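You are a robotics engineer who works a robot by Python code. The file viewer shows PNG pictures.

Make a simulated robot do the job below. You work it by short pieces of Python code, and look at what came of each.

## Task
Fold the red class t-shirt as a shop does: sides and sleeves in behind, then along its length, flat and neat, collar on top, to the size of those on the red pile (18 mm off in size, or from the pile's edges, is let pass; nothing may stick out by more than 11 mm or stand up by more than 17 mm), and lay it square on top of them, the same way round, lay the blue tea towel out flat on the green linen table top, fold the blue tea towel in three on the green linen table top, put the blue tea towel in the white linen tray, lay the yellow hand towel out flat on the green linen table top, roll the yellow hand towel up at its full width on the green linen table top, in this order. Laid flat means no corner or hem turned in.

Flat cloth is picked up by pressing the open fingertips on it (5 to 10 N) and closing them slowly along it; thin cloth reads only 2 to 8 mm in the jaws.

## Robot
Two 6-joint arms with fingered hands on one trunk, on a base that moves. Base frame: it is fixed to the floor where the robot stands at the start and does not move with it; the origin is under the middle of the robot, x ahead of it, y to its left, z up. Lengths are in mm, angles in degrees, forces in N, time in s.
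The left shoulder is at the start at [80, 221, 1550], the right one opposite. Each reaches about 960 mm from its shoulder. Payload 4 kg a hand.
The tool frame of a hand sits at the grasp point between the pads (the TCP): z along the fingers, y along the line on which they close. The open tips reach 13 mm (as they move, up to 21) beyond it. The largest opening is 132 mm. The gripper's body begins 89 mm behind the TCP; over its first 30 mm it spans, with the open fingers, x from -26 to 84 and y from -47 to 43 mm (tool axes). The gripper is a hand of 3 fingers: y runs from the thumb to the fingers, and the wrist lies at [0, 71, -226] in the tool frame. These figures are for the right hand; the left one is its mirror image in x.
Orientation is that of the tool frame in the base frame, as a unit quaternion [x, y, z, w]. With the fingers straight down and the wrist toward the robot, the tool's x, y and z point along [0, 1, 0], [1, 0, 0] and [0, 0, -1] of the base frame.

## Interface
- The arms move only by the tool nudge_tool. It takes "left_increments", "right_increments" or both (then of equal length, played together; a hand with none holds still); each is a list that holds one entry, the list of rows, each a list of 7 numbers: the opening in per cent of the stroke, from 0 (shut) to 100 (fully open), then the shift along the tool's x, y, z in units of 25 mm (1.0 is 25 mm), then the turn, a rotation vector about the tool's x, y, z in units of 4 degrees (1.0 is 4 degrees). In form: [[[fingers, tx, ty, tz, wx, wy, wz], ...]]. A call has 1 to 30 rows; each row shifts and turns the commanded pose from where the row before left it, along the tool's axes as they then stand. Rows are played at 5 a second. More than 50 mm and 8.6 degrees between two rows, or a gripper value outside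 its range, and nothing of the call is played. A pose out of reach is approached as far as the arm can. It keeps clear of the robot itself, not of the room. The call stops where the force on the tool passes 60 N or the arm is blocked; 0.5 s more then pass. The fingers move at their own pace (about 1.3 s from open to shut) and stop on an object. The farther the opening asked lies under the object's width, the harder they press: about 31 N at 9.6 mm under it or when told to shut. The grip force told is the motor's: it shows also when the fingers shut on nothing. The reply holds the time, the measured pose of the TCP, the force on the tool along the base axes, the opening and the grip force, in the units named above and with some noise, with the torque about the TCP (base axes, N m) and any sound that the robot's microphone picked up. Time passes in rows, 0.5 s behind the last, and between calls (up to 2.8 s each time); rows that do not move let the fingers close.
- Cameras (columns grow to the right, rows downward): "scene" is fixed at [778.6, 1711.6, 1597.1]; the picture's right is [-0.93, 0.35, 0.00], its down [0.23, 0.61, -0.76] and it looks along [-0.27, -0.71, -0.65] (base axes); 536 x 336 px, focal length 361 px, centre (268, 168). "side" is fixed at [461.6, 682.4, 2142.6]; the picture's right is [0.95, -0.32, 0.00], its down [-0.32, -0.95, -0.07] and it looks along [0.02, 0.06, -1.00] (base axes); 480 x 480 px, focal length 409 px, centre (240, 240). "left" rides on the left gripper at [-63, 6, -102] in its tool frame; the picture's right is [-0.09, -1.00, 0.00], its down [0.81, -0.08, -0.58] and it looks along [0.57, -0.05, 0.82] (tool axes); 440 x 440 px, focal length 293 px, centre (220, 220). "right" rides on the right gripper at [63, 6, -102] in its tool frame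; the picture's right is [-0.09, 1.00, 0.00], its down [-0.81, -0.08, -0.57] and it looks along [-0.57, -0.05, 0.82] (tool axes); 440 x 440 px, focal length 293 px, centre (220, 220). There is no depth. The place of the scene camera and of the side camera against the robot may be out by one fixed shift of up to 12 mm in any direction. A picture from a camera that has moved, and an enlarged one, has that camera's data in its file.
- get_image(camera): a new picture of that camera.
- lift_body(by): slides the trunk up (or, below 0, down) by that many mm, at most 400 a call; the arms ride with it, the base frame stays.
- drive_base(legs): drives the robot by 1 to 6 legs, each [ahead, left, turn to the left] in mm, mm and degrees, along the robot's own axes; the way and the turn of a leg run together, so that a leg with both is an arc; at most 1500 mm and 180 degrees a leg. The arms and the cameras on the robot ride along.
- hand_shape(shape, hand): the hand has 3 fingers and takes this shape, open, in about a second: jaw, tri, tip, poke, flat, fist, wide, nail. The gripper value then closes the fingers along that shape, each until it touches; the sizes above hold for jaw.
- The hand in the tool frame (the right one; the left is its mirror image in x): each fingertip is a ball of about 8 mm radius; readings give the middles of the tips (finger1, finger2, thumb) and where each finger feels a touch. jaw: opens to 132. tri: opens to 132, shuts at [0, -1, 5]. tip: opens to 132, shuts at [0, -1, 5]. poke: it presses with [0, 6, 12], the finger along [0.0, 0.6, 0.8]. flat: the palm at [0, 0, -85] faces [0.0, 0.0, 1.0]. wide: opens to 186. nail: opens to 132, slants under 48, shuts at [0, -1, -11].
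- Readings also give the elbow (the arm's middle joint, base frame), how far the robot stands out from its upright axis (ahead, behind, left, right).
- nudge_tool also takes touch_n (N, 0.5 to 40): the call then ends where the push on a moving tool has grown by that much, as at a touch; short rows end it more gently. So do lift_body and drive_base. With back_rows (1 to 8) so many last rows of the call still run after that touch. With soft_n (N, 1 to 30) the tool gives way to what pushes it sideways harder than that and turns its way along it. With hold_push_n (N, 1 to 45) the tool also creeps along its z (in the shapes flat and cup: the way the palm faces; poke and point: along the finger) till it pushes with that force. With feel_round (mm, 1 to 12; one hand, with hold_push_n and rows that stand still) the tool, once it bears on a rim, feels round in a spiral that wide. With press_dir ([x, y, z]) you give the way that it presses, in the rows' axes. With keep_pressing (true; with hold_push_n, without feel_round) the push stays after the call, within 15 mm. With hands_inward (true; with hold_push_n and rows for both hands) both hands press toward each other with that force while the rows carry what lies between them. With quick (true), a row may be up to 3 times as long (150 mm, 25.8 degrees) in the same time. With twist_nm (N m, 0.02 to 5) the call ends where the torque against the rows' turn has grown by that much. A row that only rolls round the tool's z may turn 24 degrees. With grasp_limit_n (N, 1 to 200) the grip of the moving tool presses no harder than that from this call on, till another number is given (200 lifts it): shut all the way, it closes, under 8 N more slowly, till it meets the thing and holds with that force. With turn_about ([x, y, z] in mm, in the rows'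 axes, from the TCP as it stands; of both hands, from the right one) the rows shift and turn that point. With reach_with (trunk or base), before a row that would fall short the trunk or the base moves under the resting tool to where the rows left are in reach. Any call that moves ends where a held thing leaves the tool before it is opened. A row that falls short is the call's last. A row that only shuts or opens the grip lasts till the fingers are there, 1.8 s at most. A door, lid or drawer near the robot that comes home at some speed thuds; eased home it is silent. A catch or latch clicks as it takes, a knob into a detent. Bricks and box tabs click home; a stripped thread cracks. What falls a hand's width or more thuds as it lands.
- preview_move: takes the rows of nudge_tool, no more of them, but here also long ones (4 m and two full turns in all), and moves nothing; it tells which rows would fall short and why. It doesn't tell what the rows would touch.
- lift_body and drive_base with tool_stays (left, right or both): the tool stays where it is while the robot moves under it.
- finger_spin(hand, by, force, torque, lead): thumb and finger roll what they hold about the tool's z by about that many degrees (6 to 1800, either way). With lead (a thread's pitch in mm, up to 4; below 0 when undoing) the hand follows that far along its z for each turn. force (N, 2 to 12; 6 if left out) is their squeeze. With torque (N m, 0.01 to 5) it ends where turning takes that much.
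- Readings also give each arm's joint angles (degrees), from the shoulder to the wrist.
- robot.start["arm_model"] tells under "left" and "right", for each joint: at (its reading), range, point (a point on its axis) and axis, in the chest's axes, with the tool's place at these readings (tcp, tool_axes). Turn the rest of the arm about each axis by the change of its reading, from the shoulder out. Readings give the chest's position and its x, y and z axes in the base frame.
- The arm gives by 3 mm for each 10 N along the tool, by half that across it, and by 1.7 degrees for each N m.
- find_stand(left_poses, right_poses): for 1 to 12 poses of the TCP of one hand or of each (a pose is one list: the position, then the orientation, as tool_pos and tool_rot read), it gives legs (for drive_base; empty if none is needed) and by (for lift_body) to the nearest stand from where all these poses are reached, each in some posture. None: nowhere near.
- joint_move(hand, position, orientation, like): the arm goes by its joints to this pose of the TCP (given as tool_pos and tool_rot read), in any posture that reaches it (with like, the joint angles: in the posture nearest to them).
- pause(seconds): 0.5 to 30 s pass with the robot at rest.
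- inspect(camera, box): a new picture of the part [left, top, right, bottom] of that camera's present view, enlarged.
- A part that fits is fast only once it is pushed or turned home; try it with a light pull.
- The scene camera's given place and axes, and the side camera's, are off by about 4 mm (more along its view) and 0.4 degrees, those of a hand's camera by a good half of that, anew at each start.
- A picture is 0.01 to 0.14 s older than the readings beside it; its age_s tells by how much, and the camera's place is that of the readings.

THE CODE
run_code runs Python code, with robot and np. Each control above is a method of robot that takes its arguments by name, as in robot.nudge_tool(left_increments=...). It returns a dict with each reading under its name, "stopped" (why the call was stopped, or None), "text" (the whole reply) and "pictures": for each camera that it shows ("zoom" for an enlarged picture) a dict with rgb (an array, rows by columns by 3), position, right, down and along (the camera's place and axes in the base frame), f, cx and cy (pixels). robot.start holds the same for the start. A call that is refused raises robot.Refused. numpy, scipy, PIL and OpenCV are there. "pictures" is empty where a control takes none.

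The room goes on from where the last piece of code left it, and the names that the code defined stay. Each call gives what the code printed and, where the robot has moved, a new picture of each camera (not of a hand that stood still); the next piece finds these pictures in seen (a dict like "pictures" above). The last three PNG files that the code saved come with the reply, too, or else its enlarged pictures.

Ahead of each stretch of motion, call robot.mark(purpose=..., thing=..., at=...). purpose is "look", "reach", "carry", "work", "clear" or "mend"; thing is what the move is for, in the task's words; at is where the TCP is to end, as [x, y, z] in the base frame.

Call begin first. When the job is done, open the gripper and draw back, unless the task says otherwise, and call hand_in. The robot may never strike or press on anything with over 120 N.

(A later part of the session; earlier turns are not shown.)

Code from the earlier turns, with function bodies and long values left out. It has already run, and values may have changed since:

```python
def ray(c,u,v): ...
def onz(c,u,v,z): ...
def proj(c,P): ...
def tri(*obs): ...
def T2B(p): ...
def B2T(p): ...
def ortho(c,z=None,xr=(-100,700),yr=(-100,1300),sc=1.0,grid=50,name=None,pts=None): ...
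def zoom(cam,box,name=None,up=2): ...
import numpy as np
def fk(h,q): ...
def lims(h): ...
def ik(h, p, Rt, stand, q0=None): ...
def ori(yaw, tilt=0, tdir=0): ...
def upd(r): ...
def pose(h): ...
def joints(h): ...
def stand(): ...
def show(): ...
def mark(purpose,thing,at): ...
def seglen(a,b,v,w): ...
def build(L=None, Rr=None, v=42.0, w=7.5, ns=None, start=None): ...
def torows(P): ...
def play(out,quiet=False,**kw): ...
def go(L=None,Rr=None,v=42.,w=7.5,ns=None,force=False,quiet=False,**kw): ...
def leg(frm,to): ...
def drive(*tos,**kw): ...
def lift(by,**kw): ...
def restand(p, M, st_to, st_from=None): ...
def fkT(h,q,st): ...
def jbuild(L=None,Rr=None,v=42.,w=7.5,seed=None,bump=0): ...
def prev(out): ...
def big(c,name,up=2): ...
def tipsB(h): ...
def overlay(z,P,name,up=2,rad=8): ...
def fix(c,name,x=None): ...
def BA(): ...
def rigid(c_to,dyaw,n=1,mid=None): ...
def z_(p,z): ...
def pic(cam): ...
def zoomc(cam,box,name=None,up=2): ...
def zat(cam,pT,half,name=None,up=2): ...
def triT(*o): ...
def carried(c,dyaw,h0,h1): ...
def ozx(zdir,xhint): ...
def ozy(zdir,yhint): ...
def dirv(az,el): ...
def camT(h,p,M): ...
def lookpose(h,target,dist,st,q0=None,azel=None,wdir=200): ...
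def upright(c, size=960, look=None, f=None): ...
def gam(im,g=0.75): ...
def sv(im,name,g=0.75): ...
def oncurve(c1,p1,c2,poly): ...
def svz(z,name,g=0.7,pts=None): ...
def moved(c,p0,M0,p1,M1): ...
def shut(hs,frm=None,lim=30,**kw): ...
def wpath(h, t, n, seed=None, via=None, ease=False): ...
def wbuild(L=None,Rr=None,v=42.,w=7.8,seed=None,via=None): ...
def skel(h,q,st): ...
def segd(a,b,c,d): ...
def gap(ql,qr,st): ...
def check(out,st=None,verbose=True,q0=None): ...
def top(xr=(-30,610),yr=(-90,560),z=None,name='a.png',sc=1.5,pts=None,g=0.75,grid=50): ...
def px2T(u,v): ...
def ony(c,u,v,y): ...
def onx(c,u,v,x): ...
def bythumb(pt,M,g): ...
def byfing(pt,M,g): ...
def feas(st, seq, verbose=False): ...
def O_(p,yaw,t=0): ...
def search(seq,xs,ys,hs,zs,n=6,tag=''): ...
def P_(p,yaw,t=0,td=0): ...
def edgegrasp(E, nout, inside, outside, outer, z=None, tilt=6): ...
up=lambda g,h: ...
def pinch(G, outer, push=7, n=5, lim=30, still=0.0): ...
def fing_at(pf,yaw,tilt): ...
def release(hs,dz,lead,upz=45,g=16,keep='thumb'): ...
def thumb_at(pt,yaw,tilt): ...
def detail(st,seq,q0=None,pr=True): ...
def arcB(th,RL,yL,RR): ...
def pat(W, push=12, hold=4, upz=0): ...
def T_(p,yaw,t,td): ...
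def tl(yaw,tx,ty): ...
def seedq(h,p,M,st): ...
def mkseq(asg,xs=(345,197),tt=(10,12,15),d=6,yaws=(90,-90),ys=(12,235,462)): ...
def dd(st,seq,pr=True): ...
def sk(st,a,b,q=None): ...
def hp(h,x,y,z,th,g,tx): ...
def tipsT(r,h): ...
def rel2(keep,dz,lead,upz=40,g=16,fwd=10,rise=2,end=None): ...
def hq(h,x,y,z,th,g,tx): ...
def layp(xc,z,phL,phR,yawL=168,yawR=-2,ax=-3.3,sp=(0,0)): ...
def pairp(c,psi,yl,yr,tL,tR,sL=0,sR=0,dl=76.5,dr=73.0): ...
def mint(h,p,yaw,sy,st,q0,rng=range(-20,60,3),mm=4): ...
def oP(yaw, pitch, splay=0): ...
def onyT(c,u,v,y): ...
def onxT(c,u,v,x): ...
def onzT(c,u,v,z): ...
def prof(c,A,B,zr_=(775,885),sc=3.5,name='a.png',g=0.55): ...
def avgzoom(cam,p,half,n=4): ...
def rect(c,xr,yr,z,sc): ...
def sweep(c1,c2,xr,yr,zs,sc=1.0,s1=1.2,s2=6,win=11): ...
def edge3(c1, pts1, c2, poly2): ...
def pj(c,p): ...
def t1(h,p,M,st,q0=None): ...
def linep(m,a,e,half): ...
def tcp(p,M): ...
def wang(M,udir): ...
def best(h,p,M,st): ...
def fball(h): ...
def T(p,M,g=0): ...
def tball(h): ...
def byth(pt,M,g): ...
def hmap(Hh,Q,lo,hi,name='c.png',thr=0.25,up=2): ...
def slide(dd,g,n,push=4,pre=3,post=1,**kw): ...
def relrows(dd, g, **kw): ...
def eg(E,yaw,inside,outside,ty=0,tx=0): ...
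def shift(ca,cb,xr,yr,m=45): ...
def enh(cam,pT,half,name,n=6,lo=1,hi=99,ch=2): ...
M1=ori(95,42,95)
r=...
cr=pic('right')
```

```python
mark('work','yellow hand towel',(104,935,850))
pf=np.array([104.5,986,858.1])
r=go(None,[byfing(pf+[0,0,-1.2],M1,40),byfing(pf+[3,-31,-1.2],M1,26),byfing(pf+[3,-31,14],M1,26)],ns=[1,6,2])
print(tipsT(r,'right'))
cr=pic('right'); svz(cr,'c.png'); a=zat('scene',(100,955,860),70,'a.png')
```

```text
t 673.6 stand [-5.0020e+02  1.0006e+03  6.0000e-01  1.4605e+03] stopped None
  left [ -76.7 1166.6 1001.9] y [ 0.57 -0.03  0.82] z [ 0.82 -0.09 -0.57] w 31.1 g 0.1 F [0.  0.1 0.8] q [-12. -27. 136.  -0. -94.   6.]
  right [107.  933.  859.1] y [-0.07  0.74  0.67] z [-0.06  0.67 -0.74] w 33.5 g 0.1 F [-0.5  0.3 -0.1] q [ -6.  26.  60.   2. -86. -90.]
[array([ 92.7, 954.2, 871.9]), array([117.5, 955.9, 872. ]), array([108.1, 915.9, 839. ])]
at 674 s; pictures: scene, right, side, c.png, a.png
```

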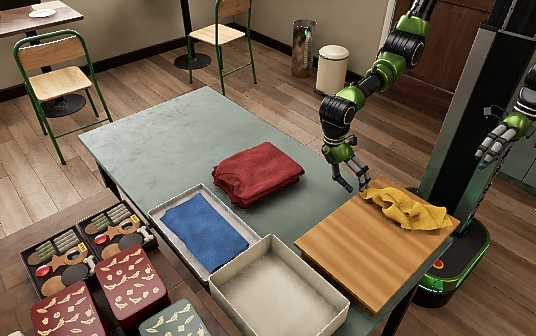

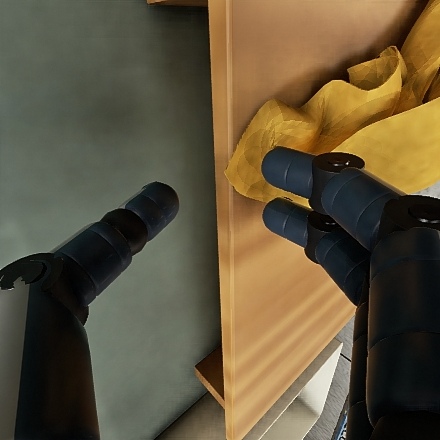

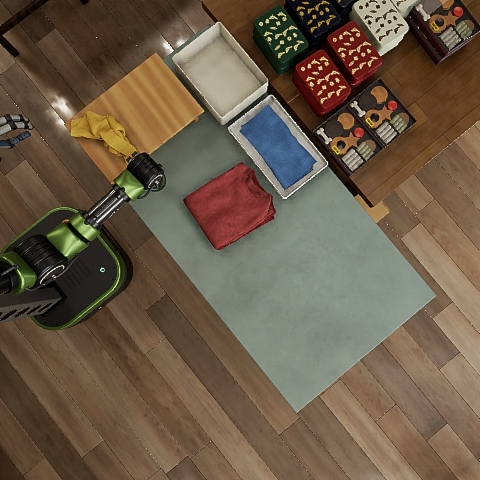

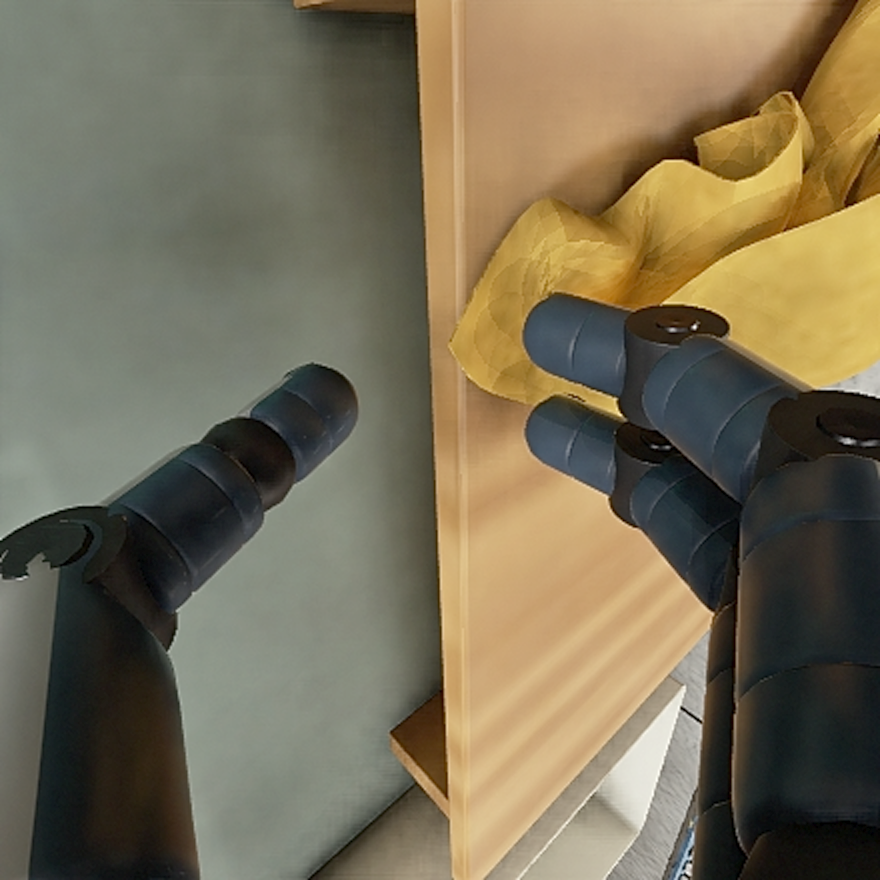

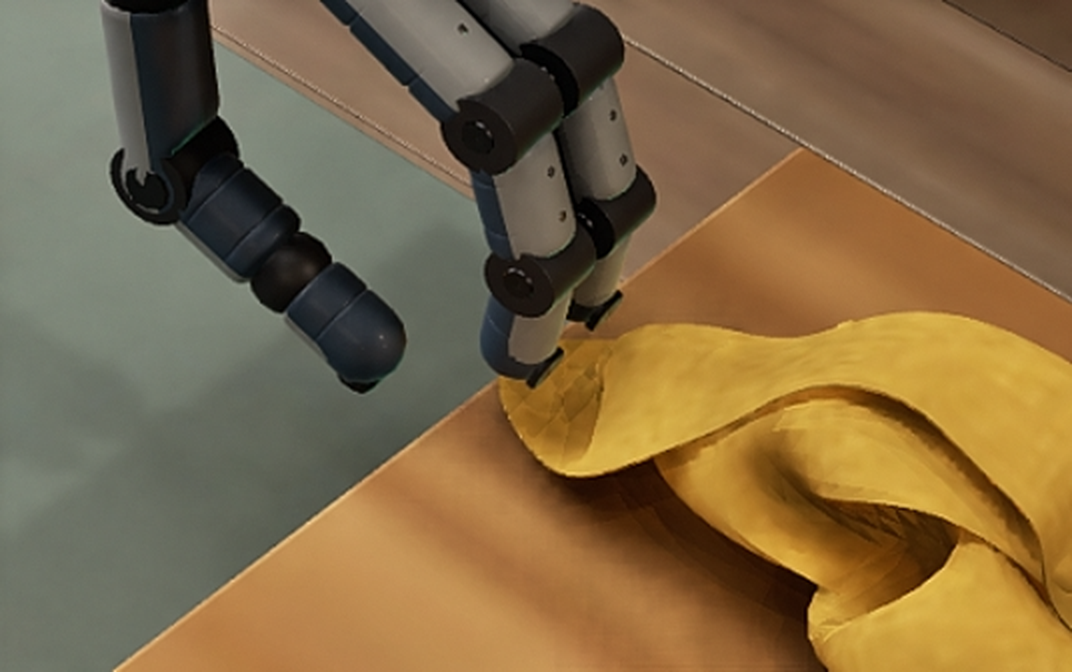

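```python
for uv in [(449,345),(490,392),(530,405),(490,262),(535,207),(553,199)]: print(uv,onzT(cr,*uv,852),onzT(cr,*uv,858))
print('edge',onzT(cr,465,345,850))
print(edge3(cr,[(470,378),(500,396),(530,405)],a,[(498,380),(505,415),(535,455),(570,477),(610,473),(660,455)]))
```

```text
(449, 345) [ 98.9 943.9 852. ] [ 95.5 938.5 858. ]
(490, 392) [114.8 957.  852. ] [110.4 950.7 858. ]
(530, 405) [124.2 972.5 852. ] [119.1 965.1 858. ]
(490, 262) [ 83.5 956.1 852. ] [ 81.3 949.9 858. ]
(535, 207) [ 74.3 969.9 852. ] [ 72.7 962.7 858. ]
(553, 199) [ 73.5 975.9 852. ] [ 71.9 968.3 858. ]
edge [101.4 950.6 850. ]
[(array([108.8, 951.6, 851.4]), [0.8, 0.8]), (array([113.8, 955.7, 856.5]), [0.0, 0.0]), (array([121.8, 968.9, 854.9]), [0.0, 0.0])]
at 674 s; pictures: none, as the robot has not moved
```

```python
M1=ori(92,42,92)
r=go(None,[byfing((99,968,873),M1,27),byfing((98.5,969,857.2),M1,27),byfing((98.5,953,857.2),M1,9),byfing((98.5,940,857.8),M1,0),byfing((98.5,939,858.5),M1,0)],ns=[2,3,5,4,3],grasp_limit_n=24)
print(tipsT(r,'right'),r.get('right_touch'))
cr=pic('right'); svz(cr,'c.png'); a=zat('scene',(100,950,860),70,'a.png')
```

```text
t 677.3 stand [-5.0020e+02  1.0006e+03  6.0000e-01  1.4605e+03] stopped None
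  left [ -76.8 1166.6 1002.1] y [ 0.57 -0.03  0.82] z [ 0.82 -0.09 -0.57] w 31.1 g 0.0 F [-0.   0.4  0.3] q [-12. -27. 136.  -0. -94.   6.]
  right [ 99.  929.3 857.9] y [-0.03  0.74  0.67] z [-0.02  0.67 -0.74] w 7.9 g 23.8 F [ 0.6 -0.7  0.8] q [ -5.  23.  64.   2. -87. -86.]
[array([ 87.2, 938.6, 861. ]), array([110.1, 939.4, 860.9]), array([ 98.3, 925.5, 853.4])] None
at 677 s; pictures: scene, right, side, c.png, a.png
```

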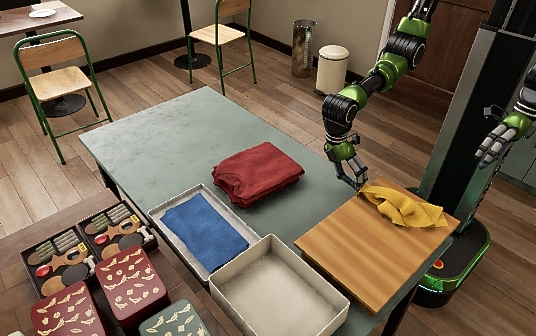

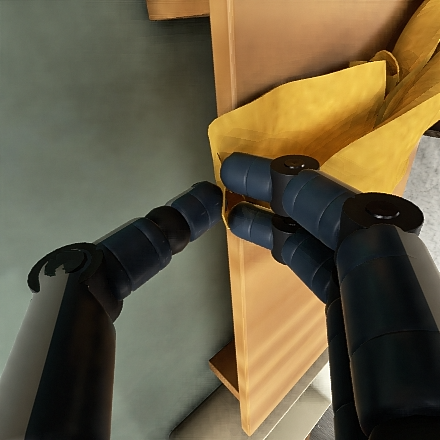

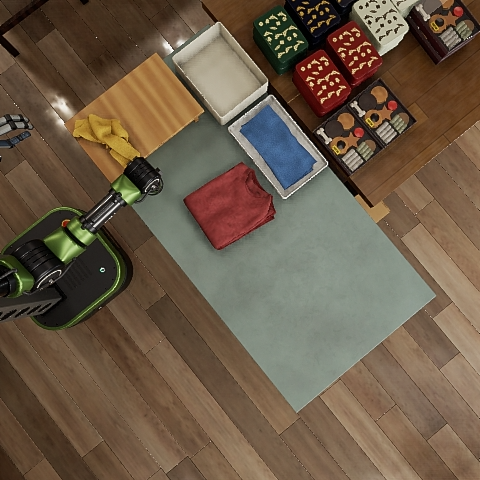

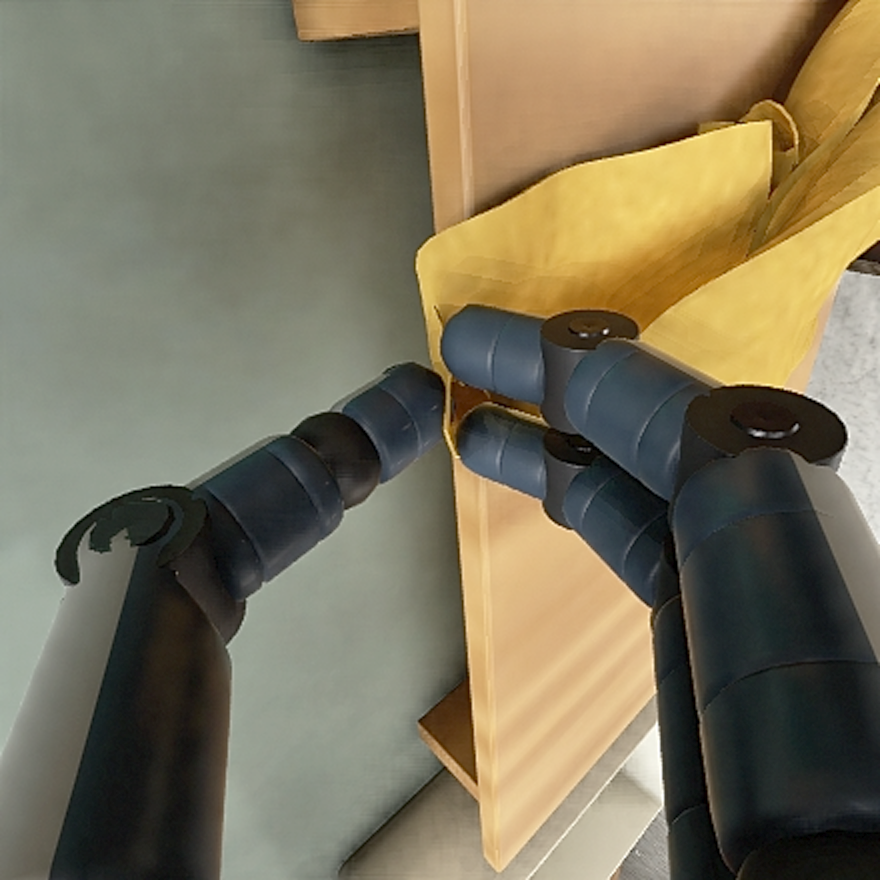

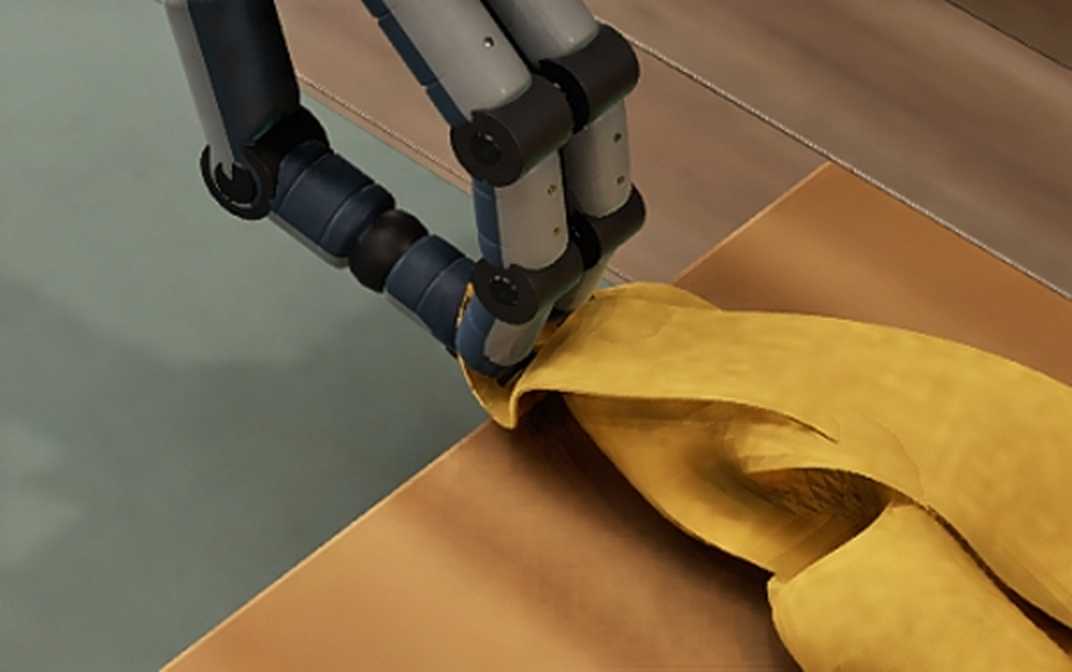

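```python
q0={h:np.array(joints(h),float) for h in('left','right')}
for cz in (1460,1589):
  s=(-500.2,1000.6,0.6,cz)
  for pt,yaw,tilt in [((95,970,950),70,48),((90,990,1050),45,58),((90,990,1150),20,68),((90,990,1250),10,75),((90,990,1300),10,80),((90,990,1400),10,80),((90,900,1400),10,90)]:
    M=ori(yaw,tilt,yaw); q,e,m=ik('right',tcp(pt,M),M,s,q0['right']); print(cz,pt,yaw,tilt,round(float(e)),round(m),q.round(),gap(q0['left'],q,s))
```

```text
1460 (95, 970, 950) 70 48 0 15 [  -9.   15.   89.    7. -100.  -59.] (205, 3, 3)
1460 (90, 990, 1050) 45 58 0 11 [ -14.    8.  112.    9. -104.  -27.] (160, 4, 4)
1460 (90, 990, 1150) 20 68 0 9 [ -24.    8.  126.   -2. -106.    3.] (166, 4, 4)
1460 (90, 990, 1250) 10 75 0 1 [ -30.   15.  132.  -12. -114.   12.] (174, 1, 1)
1460 (90, 990, 1300) 10 80 0 0 [ -30.   19.  135.  -15. -115.   10.] (176, 1, 1)
1460 (90, 990, 1400) 10 80 37 0 [ -31.   27.  137.  -18. -115.    7.] (157, 4, 0)
1460 (90, 900, 1400) 10 90 11 0 [ -16.   23.  145.   -6. -115.    2.] (205, 4, 0)
1589 (95, 970, 950) 70 48 0 36 [ -9.  16.  66.   7. -79. -62.] (208, 4, 1)
1589 (90, 990, 1050) 45 58 0 32 [-14.   4.  95.   9. -83. -30.] (147, 3, 4)
1589 (90, 990, 1150) 20 68 0 32 [-24.  -1. 112.  -2. -83.   4.] (109, 3, 4)
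1589 (90, 990, 1250) 10 75 0 24 [-30.   2. 123. -11. -91.  17.] (136, 4, 4)
1589 (90, 990, 1300) 10 80 0 20 [-30.   3. 127. -13. -92.  16.] (154, 2, 4)
1589 (90, 990, 1400) 10 80 0 5 [ -30.   15.  134.  -14. -110.   11.] (175, 1, 1)
1589 (90, 900, 1400) 10 90 0 6 [-16.   3. 141.  -5. -94.   4.] (236, 1, 4)
at 677 s; pictures: none, as the robot has not moved
```

```python
mark('carry','yellow hand towel',(85,985,1275))
W=[((99,938,885),90,43),((96,965,960),70,48),((92,990,1055),42,58),((90,990,1150),12,68)]
r=go(None,[T(pt,ori(y,t,y),0) for pt,y,t in W],v=[12,24,28,28],w=7,quiet=True)
r=lift(1589-stand()[3])
a=zat('scene',(80,1010,1060),300,'a.png')
```

```text
t 683.5 stand [-5.0020e+02  1.0006e+03  6.0000e-01  1.5866e+03] stopped None
  left [ -76.5 1166.7 1128.8] y [ 0.57 -0.03  0.82] z [ 0.82 -0.09 -0.57] w 31.1 g 0.0 F [-0.4 -0.1 -0.9] q [-12. -27. 136.  -0. -94.   6.]
  right [  84.9  989.2 1278.4] y [0.37 0.08 0.93] z [ 0.91  0.19 -0.38] w 2.4 g 23.5 F [-0.4 -0.5 -0.4] q [ -27.    8.  125.   -8. -106.   12.]
at 684 s; pictures: scene, right, left, side, a.png
```

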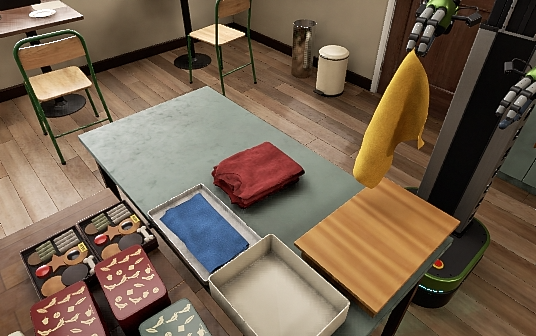

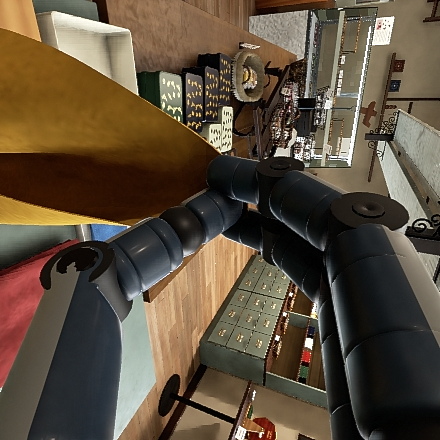

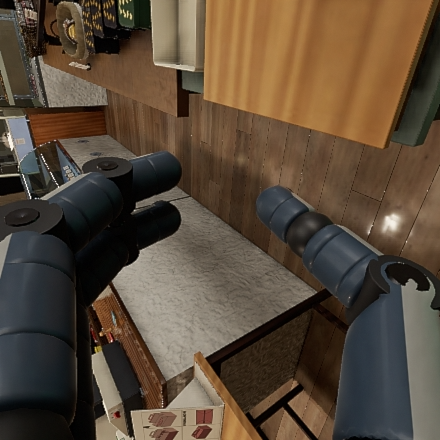

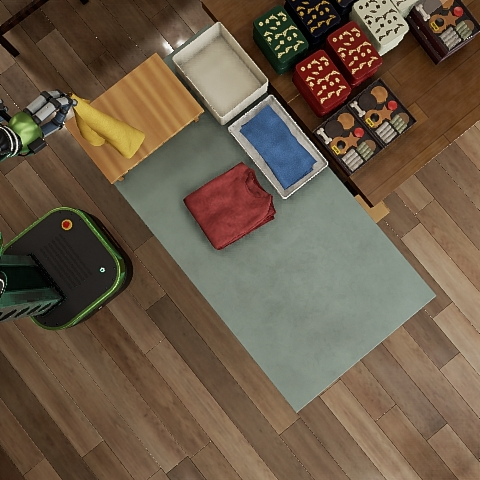

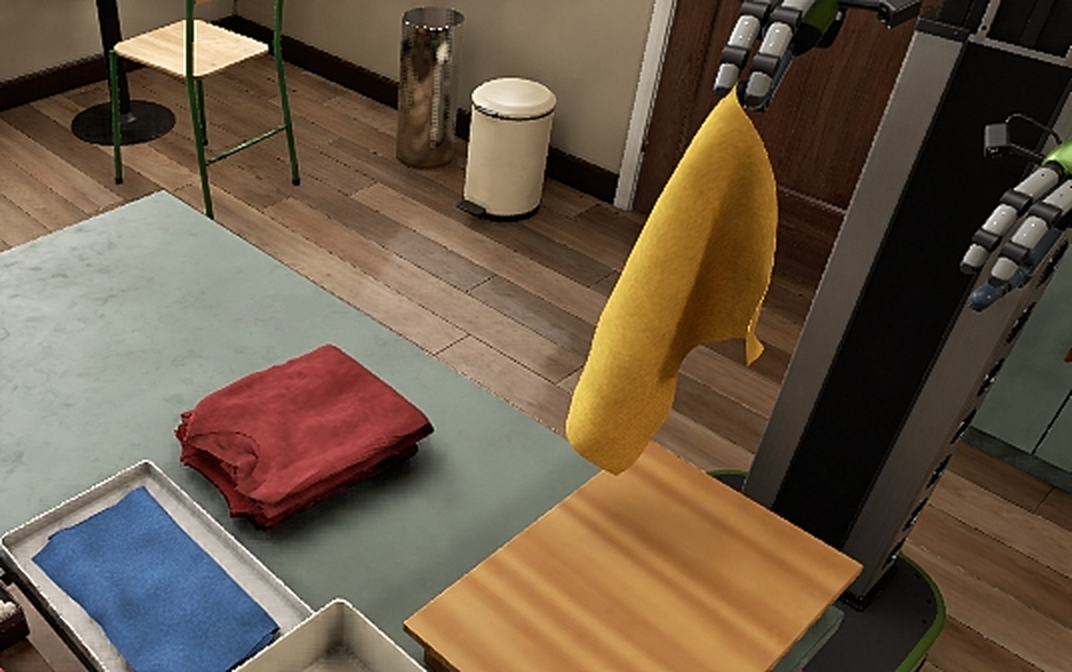

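```python
a=enh('scene',(85,1020,1060),190,'a.png',n=3,ch=0); b=enh('side',(80,1010,1080),150,'b.png',n=3,ch=0)
c2=zoomc('right',[150,110,300,260],'c.png')
```

```text
at 688 s; pictures: a.png, b.png, c.png
```

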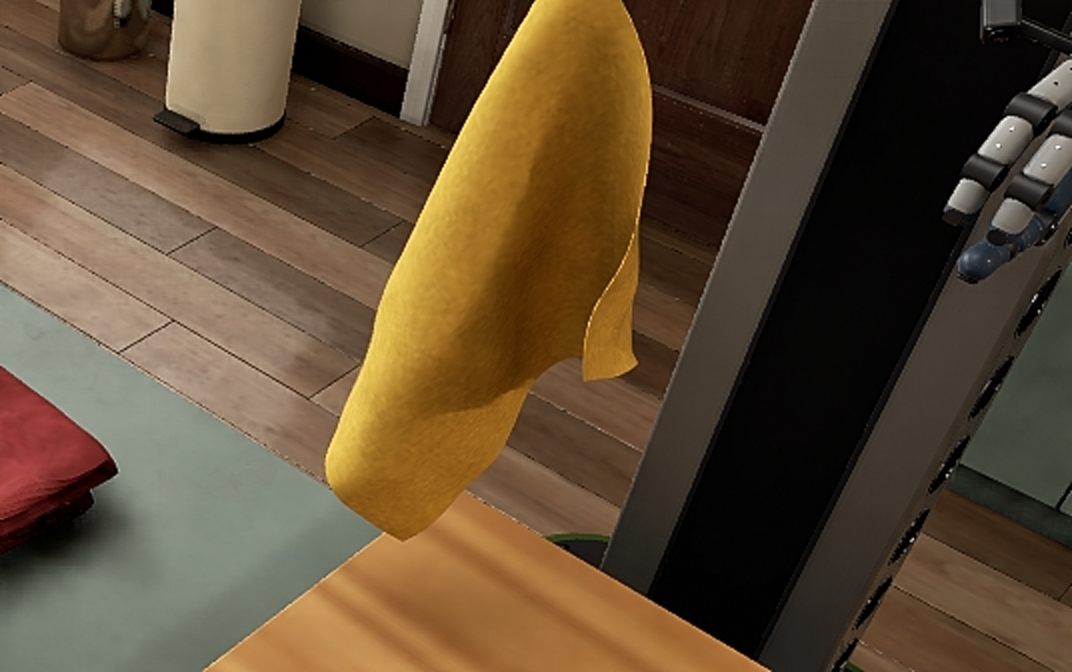

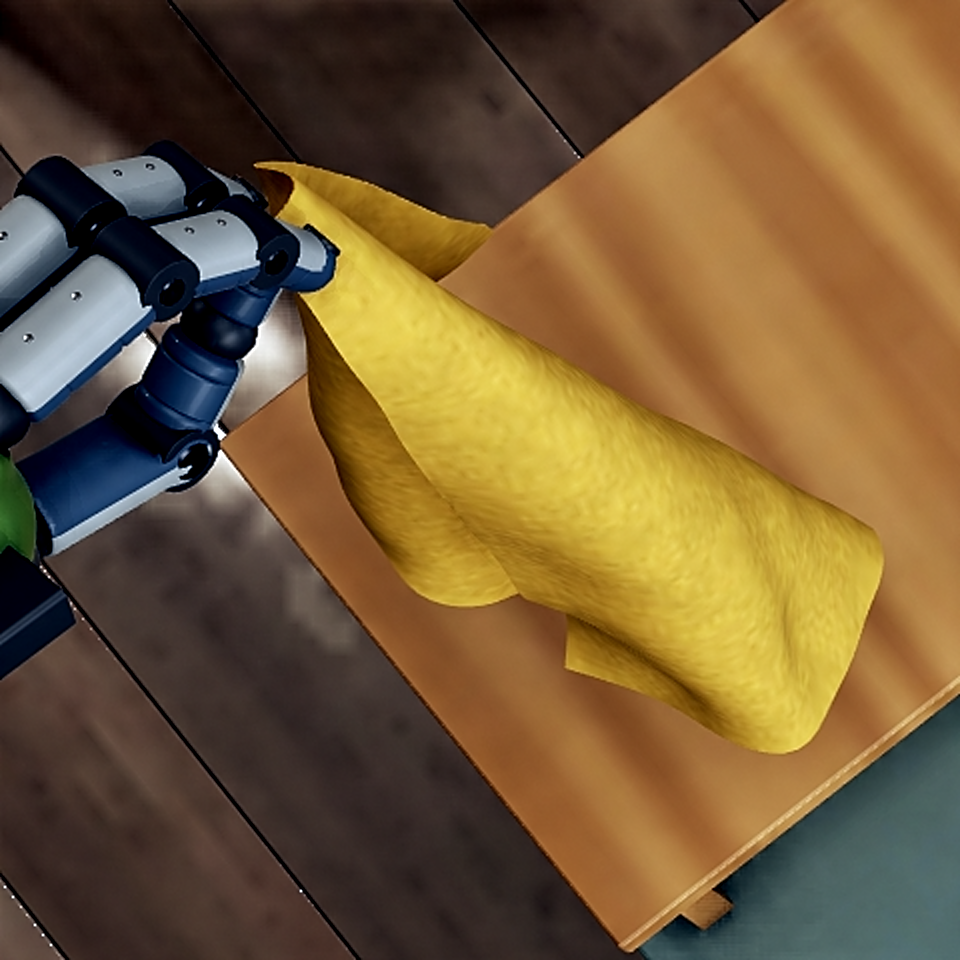

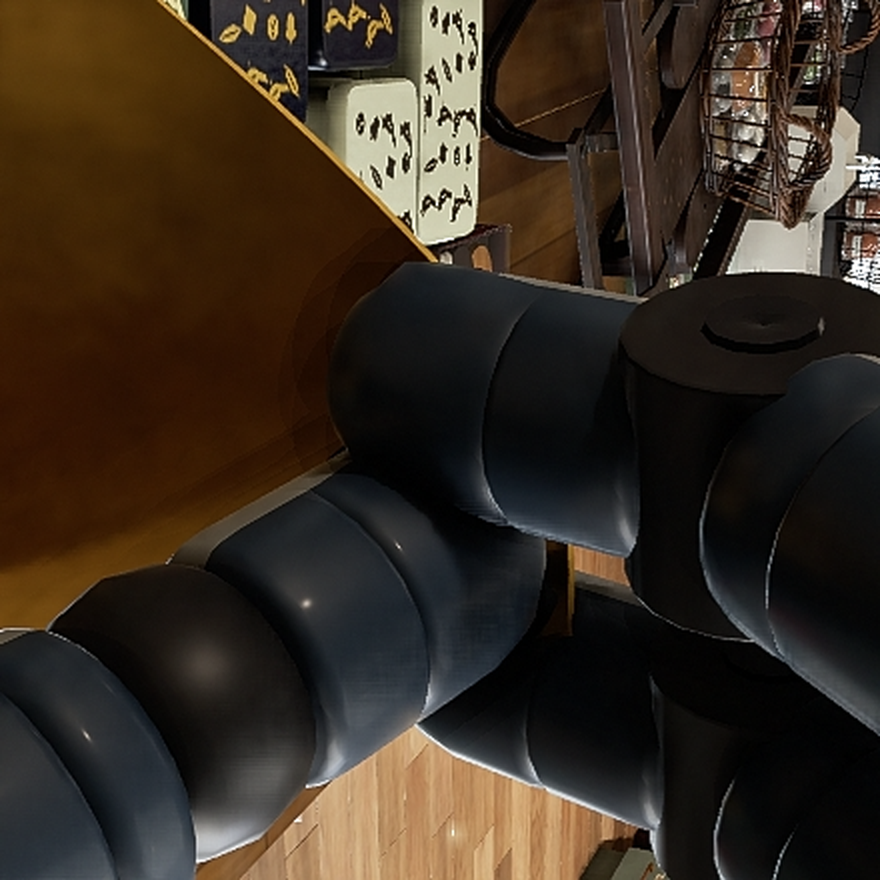

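```python
show()
a=enh('scene',(70,1050,1090),110,'a.png',n=3,ch=0); b=enh('side',(70,1030,1130),95,'b.png',n=3,ch=0)
a0=zat('scene',(85,1000,1080),260,'c.png')
```

```text
t 683.5 stand [-5.0020e+02  1.0006e+03  6.0000e-01  1.5866e+03] stopped None
  left [ -76.5 1166.7 1128.8] y [ 0.57 -0.03  0.82] z [ 0.82 -0.09 -0.57] w 31.1 g 0.0 F [-0.4 -0.1 -0.9] q [-12. -27. 136.  -0. -94.   6.]
  right [  84.9  989.2 1278.4] y [0.37 0.08 0.93] z [ 0.91  0.19 -0.38] w 2.4 g 23.5 F [-0.4 -0.5 -0.4] q [ -27.    8.  125.   -8. -106.   12.]
at 688 s; pictures: a.png, b.png, c.png
```

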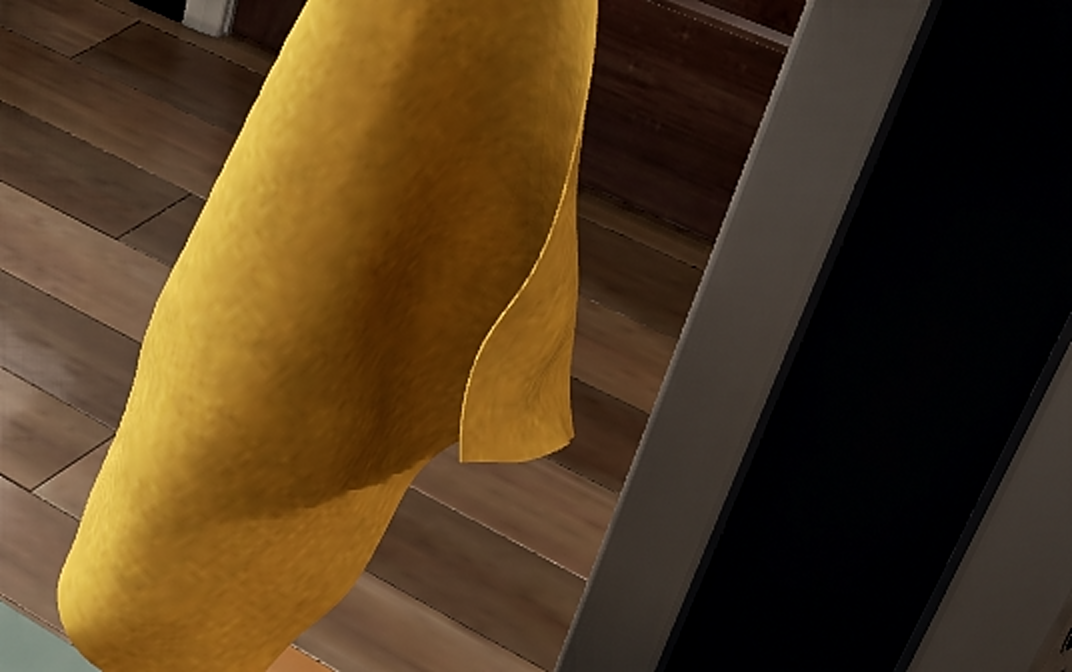

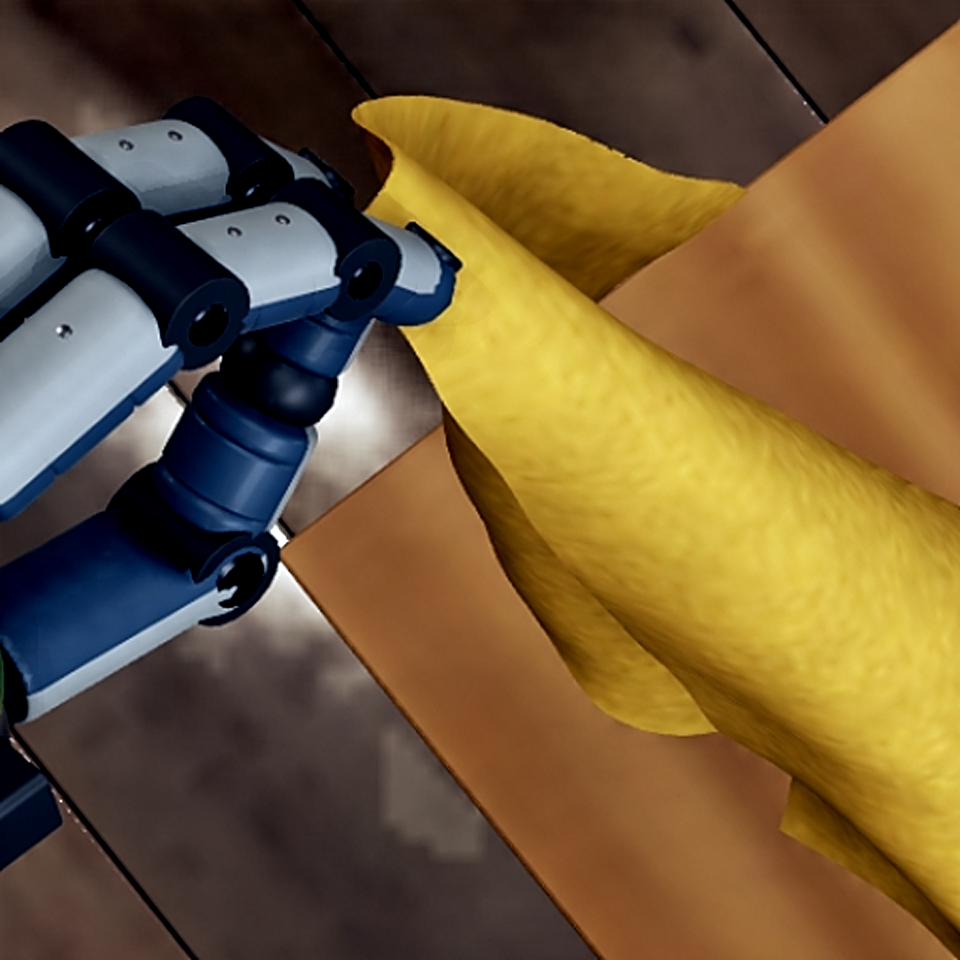

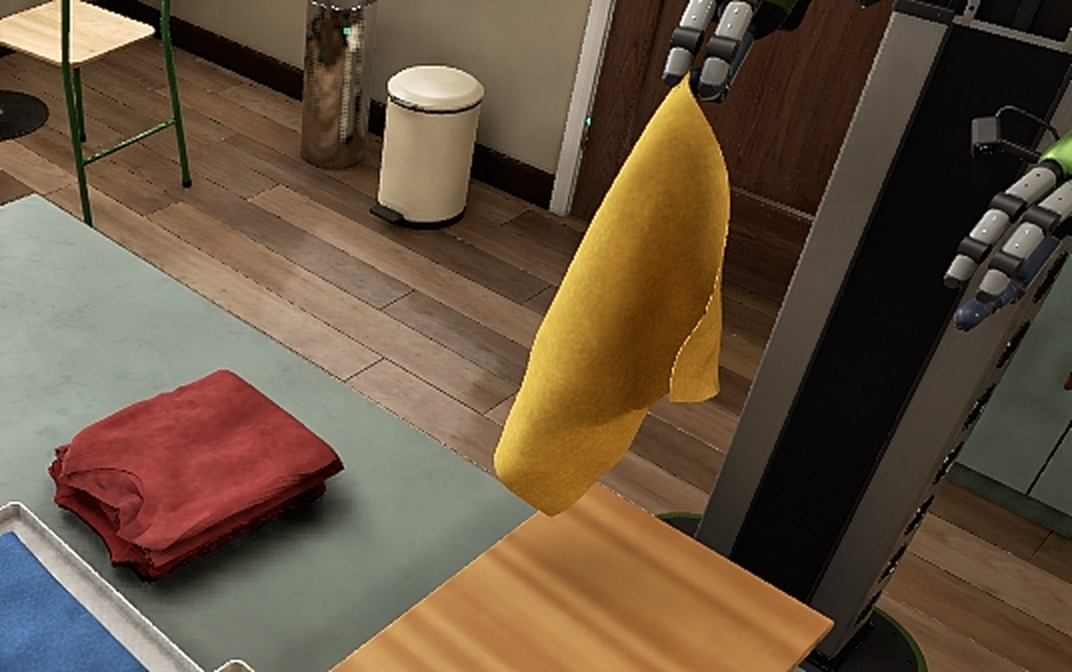

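```python
print('C4',triT((a,461,461),(b,746,188)))
print('short',edge3(b,[(700,181),(650,168),(600,145),(550,121),(490,104),(420,96),(370,99),(352,117)],a,[(461,461),(461,420),(468,375),(490,332),(530,275),(560,210),(582,130),(592,60),(597,0)]))
print('long',edge3(b,[(715,220),(680,244),(640,270),(602,298)],a,[(461,461),(500,462),(540,457),(573,438)]))
b3=zat('side',(80,1010,1080),150)
print('bottom corner?',triT((a0,552,517),(b3,880,545)),'other',onzT(b3,566,667,1000),onzT(b3,566,667,950))
```

```text
C4 (array([ 146.6, 1068.6, 1089.7]), [0.3, 0.3])
short [(array([ 140.3, 1060.2, 1117.7]), [0.1, 0.1]), (array([ 134.3, 1060.7, 1131.6]), [0.0, 0.0]), (array([ 129.6, 1063.1, 1144.6]), [0.1, 0.1]), (array([ 125.3, 1063.9, 1160.3]), [0.0, 0.0]), (array([ 119. , 1061.8, 1180.1]), [0.0, 0.0]), (array([ 110.7, 1054.9, 1207.2]), [0.0, 0.0]), (array([ 104.6, 1048.6, 1224.8]), [0.7, 0.7]), (array([ 100.6, 1047.9, 1223.4]), [1.7, 1.7])]
long [(array([ 137.2, 1070. , 1085.3]), [0.0, 0.0]), (array([ 128.4, 1072.3, 1081.9]), [0.0, 0.0]), (array([ 118.4, 1074.7, 1079. ]), [0.0, 0.0]), (array([ 108.6, 1076.6, 1075.9]), [0.1, 0.1])]
bottom corner? (array([157.4, 993.3, 925.6]), [14.4, 14.4]) other [  58.3  984.  1000. ] [  54.2 1005.8  950. ]
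at 688 s; pictures: 1011_zoom.png
```

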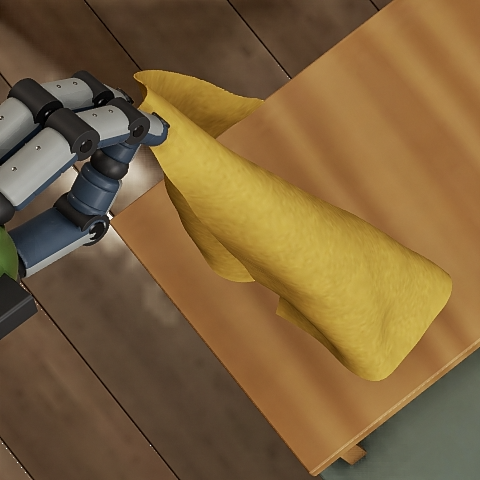

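```python
def Rz(a):
    a=np.radians(a); return np.array([[np.cos(a),-np.sin(a),0],[np.sin(a),np.cos(a),0],[0,0,1]])
def frame(z,y):
    z=np.array(z,float); z/=np.linalg.norm(z); y=np.array(y,float); y-=z*(y@z); y/=np.linalg.norm(y); return np.stack([np.cross(y,z),y,z],1)
q0={h:np.array(joints(h),float) for h in('left','right')}
for cz in (1500,1587):
 s=(-300,410,0,cz)
 for P in [np.array([250,295,1190.]),np.array([180,295,1190.])]:
  for al in (80,100,115):
    R3=Rz(al); C=P+R3@np.array([57.6,78.6,-187]); Ml=frame(R3@[-0.95,0.2,-0.15],R3@[-0.104,-0.934,-0.2])
    Mr=ori(12+al,62,12+al)
    k=sk(s,(C+Ml[:,2]*15,Ml),(tcp(P,Mr),Mr),{'left':np.array([10,10,100,50,-80,-20.]),'right':np.array([10,10,100,30,-90,-60.])})
    print(cz,P,al,C.round(),k[:2])
```

```text
1500 [ 250.  295. 1190.] 80 [ 183.  365. 1003.] ([('l', 89, 0, [-11, 19, 55, 76, -115, -8]), ('r', 48, 0, [9, 18, 107, 32, -115, -83])], (116, 4, 3))
1500 [ 250.  295. 1190.] 100 [ 163.  338. 1003.] ([('l', 16, 0, [-11, 14, 62, 83, -115, -1]), ('r', 64, 0, [7, 25, 95, 32, -115, -103])], (122, 4, 3))
1500 [ 250.  295. 1190.] 115 [ 154.  314. 1003.] ([('l', 0, 13, [-13, 6, 71, 89, -102, 3]), ('r', 74, 0, [5, 32, 83, 30, -115, -118])], (131, 4, 3))
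1500 [ 180.  295. 1190.] 80 [ 113.  365. 1003.] ([('l', 86, 0, [-13, 5, 74, 81, -115, 1]), ('r', 60, 0, [11, 6, 122, 34, -115, -82])], (106, 4, 3))
1500 [ 180.  295. 1190.] 100 [  93.  338. 1003.] ([('l', 11, 0, [-13, 3, 75, 85, -115, 3]), ('r', 80, 0, [9, 12, 113, 35, -115, -100])], (113, 4, 3))
1500 [ 180.  295. 1190.] 115 [  84.  314. 1003.] ([('l', 0, 15, [-16, -5, 83, 90, -100, 4]), ('r', 94, 0, [7, 17, 105, 34, -115, -113])], (117, 4, 3))
1587 [ 250.  295. 1190.] 80 [ 183.  365. 1003.] ([('l', 47, 0, [-9, 42, 5, 51, -115, -38]), ('r', 9, 0, [8, 17, 98, 25, -115, -89])], (125, 4, 3))
1587 [ 250.  295. 1190.] 100 [ 163.  338. 1003.] ([('l', 8, 4, [-10, 33, 12, 68, -111, -33]), ('r', 21, 0, [6, 25, 85, 24, -115, -108])], (131, 4, 3))
1587 [ 250.  295. 1190.] 115 [ 154.  314. 1003.] ([('l', 0, 14, [-13, 15, 42, 85, -101, -18]), ('r', 25, 0, [3, 32, 73, 22, -115, -123])], (135, 4, 3))
1587 [ 180.  295. 1190.] 80 [ 113.  365. 1003.] ([('l', 23, 0, [-11, 39, 2, 50, -115, -44]), ('r', 21, 0, [9, 5, 112, 27, -115, -88])], (125, 4, 3))
1587 [ 180.  295. 1190.] 100 [  93.  338. 1003.] ([('l', 0, 0, [-12, 13, 45, 75, -115, -19]), ('r', 39, 0, [7, 12, 102, 27, -115, -107])], (125, 4, 3))
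1587 [ 180.  295. 1190.] 115 [  84.  314. 1003.] ([('l', 0, 16, [-16, 2, 60, 87, -99, -13]), ('r', 50, 0, [5, 17, 94, 25, -115, -121])], (125, 4, 3))
at 688 s; pictures: none, as the robot has not moved
```

```python
res=[]
for bx in (-300,):
 for cz in (1587,1520):
  s=(bx,410,0,cz)
  for P in [np.array([250,295,1190.]),np.array([150,295,1190.]),np.array([250,360,1190.]),np.array([150,360,1190.])]:
   for al in (70,85,100):
    R3=Rz(al); C=P+R3@np.array([57.6,78.6,-187])
    best=None
    for tilt in (70,85,100):
        Mr=ori(12+al,tilt,12+al); q,e,m=ik('right',tcp(P,Mr),Mr,s,np.array([10,10,100,30,-90,-60.]))
        if best is None or (m-e)>best[0]: best=(m-e,tilt,q.round())
    o=[]
    for dev in (0,15,30):
        R4=Rz(al+dev); Ml=frame(R4@[-0.95,0.2,-0.15],R4@[-0.104,-0.934,-0.2])
        q,e,m=ik('left',C+Ml[:,2]*15,Ml,s,np.array([-10,10,70,85,-100,0.])); o.append(round(m-e))
    print(cz,P[:2],al,'R',round(best[0]),best[1],'L',o)
```

```text
1587 [250. 295.] 70 R 15 100 L [-70, -44, -17]
1587 [250. 295.] 85 R 6 100 L [-37, -9, 9]
1587 [250. 295.] 100 R -1 100 L [-4, 11, 25]
1587 [150. 295.] 70 R 10 100 L [-40, -15, -18]
1587 [150. 295.] 85 R 0 100 L [-12, -10, 9]
1587 [150. 295.] 100 R -33 100 L [0, 13, 30]
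1587 [250. 360.] 70 R 22 100 L [-72, -46, -20]
1587 [250. 360.] 85 R 12 100 L [-38, -12, 1]
1587 [250. 360.] 100 R 4 100 L [-6, 3, 16]
1587 [150. 360.] 70 R 19 100 L [-52, -35, -50]
1587 [150. 360.] 85 R 8 100 L [-33, -42, -3]
1587 [150. 360.] 100 R -6 100 L [-31, 2, 16]
1520 [250. 295.] 70 R 10 100 L [-68, -39, -30]
1520 [250. 295.] 85 R 0 100 L [-35, -24, 6]
1520 [250. 295.] 100 R -31 100 L [-14, 9, 26]
1520 [150. 295.] 70 R 5 100 L [-116, -72, -28]
1520 [150. 295.] 85 R -18 100 L [-62, -18, 8]
1520 [150. 295.] 100 R -53 100 L [-7, 12, 30]
1520 [250. 360.] 70 R 16 100 L [-82, -59, -59]
1520 [250. 360.] 85 R 6 100 L [-96, -52, -7]
1520 [250. 360.] 100 R -9 100 L [-43, 1, 15]
1520 [150. 360.] 70 R 13 100 L [-147, -104, -61]
1520 [150. 360.] 85 R 2 100 L [-94, -52, -10]
1520 [150. 360.] 100 R -26 100 L [-40, 1, 16]
at 688 s; pictures: none, as the robot has not moved
```

```python
s=(-300,410,0,1587)
for P in [np.array([250,295,1185.]),np.array([320,295,1185.]),np.array([250,340,1185.]),np.array([320,340,1185.]),np.array([250,250,1185.])]:
   for al in (85,95):
    R3=Rz(al); C=P+R3@np.array([57.6,78.6,-187]); o=[];oR=[]
    for tilt in (90,100,110):
        Mr=ori(12+al,tilt,12+al); q,e,m=ik('right',tcp(P,Mr),Mr,s,np.array([10,10,100,30,-90,-60.])); oR.append(round(m-e))
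    for sl in (-0.3,-0.5):
      for dev in (10,20,30):
        R4=Rz(al+dev); Ml=frame(R4@[-0.93,0.2,sl],R4@[-0.104,-0.934,-0.15])
        q,e,m=ik('left',C+Ml[:,2]*15,Ml,s,np.array([-10,10,70,85,-100,0.])); o.append(round(m-e))
    print(P[:2],al,'R',oR,'L',o)
```

```text
[250. 295.] 85 R [4, 6, 8] L [-3, 5, 11, 0, 5, 12]
[250. 295.] 95 R [1, 2, 3] L [6, 13, 22, 6, 14, 23]
[320. 295.] 85 R [11, 13, 15] L [-30, -11, 5, -13, 4, 14]
[320. 295.] 95 R [9, 8, -7] L [-8, 9, 21, 7, 15, 23]
[250. 340.] 85 R [8, 10, 12] L [-4, -1, 6, -11, 0, 7]
[250. 340.] 95 R [4, 5, 6] L [1, 7, 16, 1, 8, 17]
[320. 340.] 85 R [13, 16, 17] L [-32, -12, 7, -14, 5, 10]
[320. 340.] 95 R [11, 15, -3] L [-7, 11, 16, 10, 10, 18]
[250. 250.] 85 R [2, 3, 4] L [-3, 10, 16, 6, 10, 18]
[250. 250.] 95 R [-8, -3, 0] L [11, 18, 28, 11, 20, 29]
at 688 s; pictures: none, as the robot has not moved
```

```python
mark('carry','yellow hand towel',(310,310,1185))
r=drive((-500,480,0),(-300,410,0))
print(stand())
R4=Rz(108); Ml=frame(R4@[-0.93,0.2,-0.45],R4@[-0.104,-0.934,-0.15])
pl,M0=pose('left')
Rr=[T((295,370,1250),ori(42,78,42),0),T((305,335,1215),ori(75,88,75),0),T((310,310,1185),ori(105,95,105),0)]
L=[(np.array([150,560,1100.]),frame([0.75,-0.35,-0.55],[0.5,0.3,0.6]),30),(np.array([190,520,1075.]),frame([0.45,-0.75,-0.5],[0.85,0.35,0.3]),36),(np.array([222,470,1052.]),Ml,40)]
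r=go(L,Rr,v=22,w=5)
```

```text
t 693.8 stand [-2.988e+02  4.024e+02 -4.000e-01  1.587e+03] stopped None
  left [ 123.6  564.8 1130.1] y [ 0.57 -0.04  0.82] z [ 0.82 -0.1  -0.57] w 31.1 g 0.1 F [0.6 0.1 0.2] q [-12. -27. 136.  -0. -94.   6.]
  right [ 284.1  385.5 1278.8] y [0.37 0.07 0.93] z [ 0.91  0.18 -0.37] w 2.4 g 23.9 F [ 0.1  0.6 -0.5] q [ -27.    8.  125.   -8. -106.   12.]
(np.float64(-298.7794512645864), np.float64(402.38281462064526), np.float64(-0.3999999999999986), 1587.0)
left rows 21 err (45.1, 21) margin (0, 13, [14.0, -4.0, 102.0, 51.0, -115.0, -7.0]) jump 5 qend [   7.   13.   67.   67. -115.    1.]
right rows 21 err (0, 0) margin (9, 0, [-29.0, 8.0, 125.0, -8.0, -106.0, 13.0]) jump 10 qend [   9.   38.   44.   51. -105. -111.]
gap (158, 4, 4, 2)
Traceback (most recent call last):
  File "code319", line 8, in <module>
    r=go(L,Rr,v=22,w=5)
Exception: out of reach by my model
at 694 s; pictures: scene, right, left, side
```

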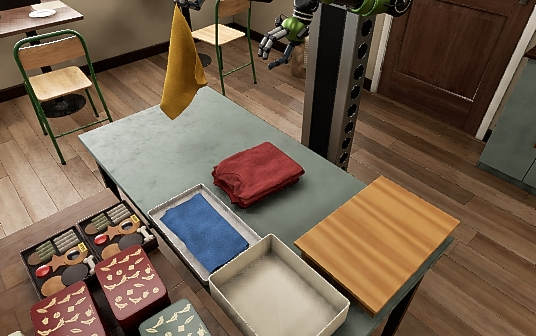

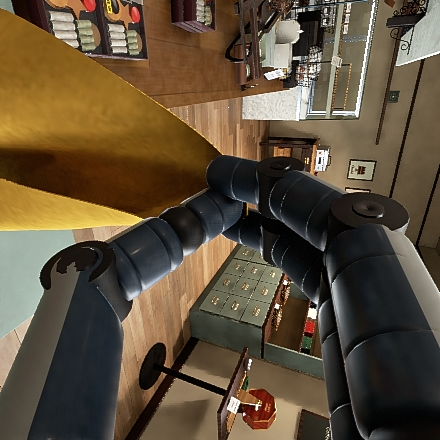

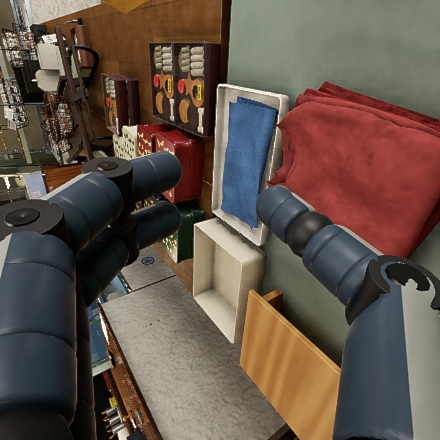

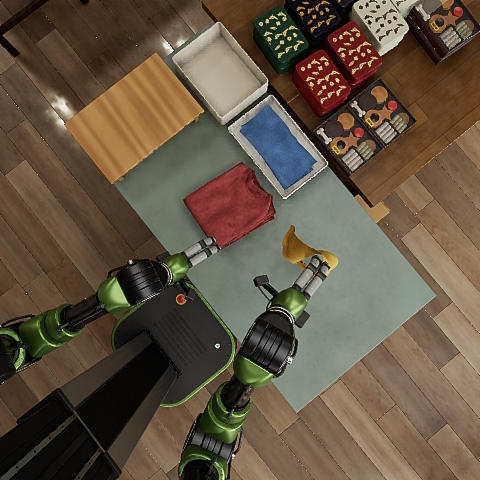

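```python
a=zat('scene',(270,340,1020),220,'a.png'); b=zat('side',(270,340,1030),170,'b.png'); cl=pic('left'); svz(cl,'c.png')
```

```text
at 698 s; pictures: a.png, b.png, c.png
```

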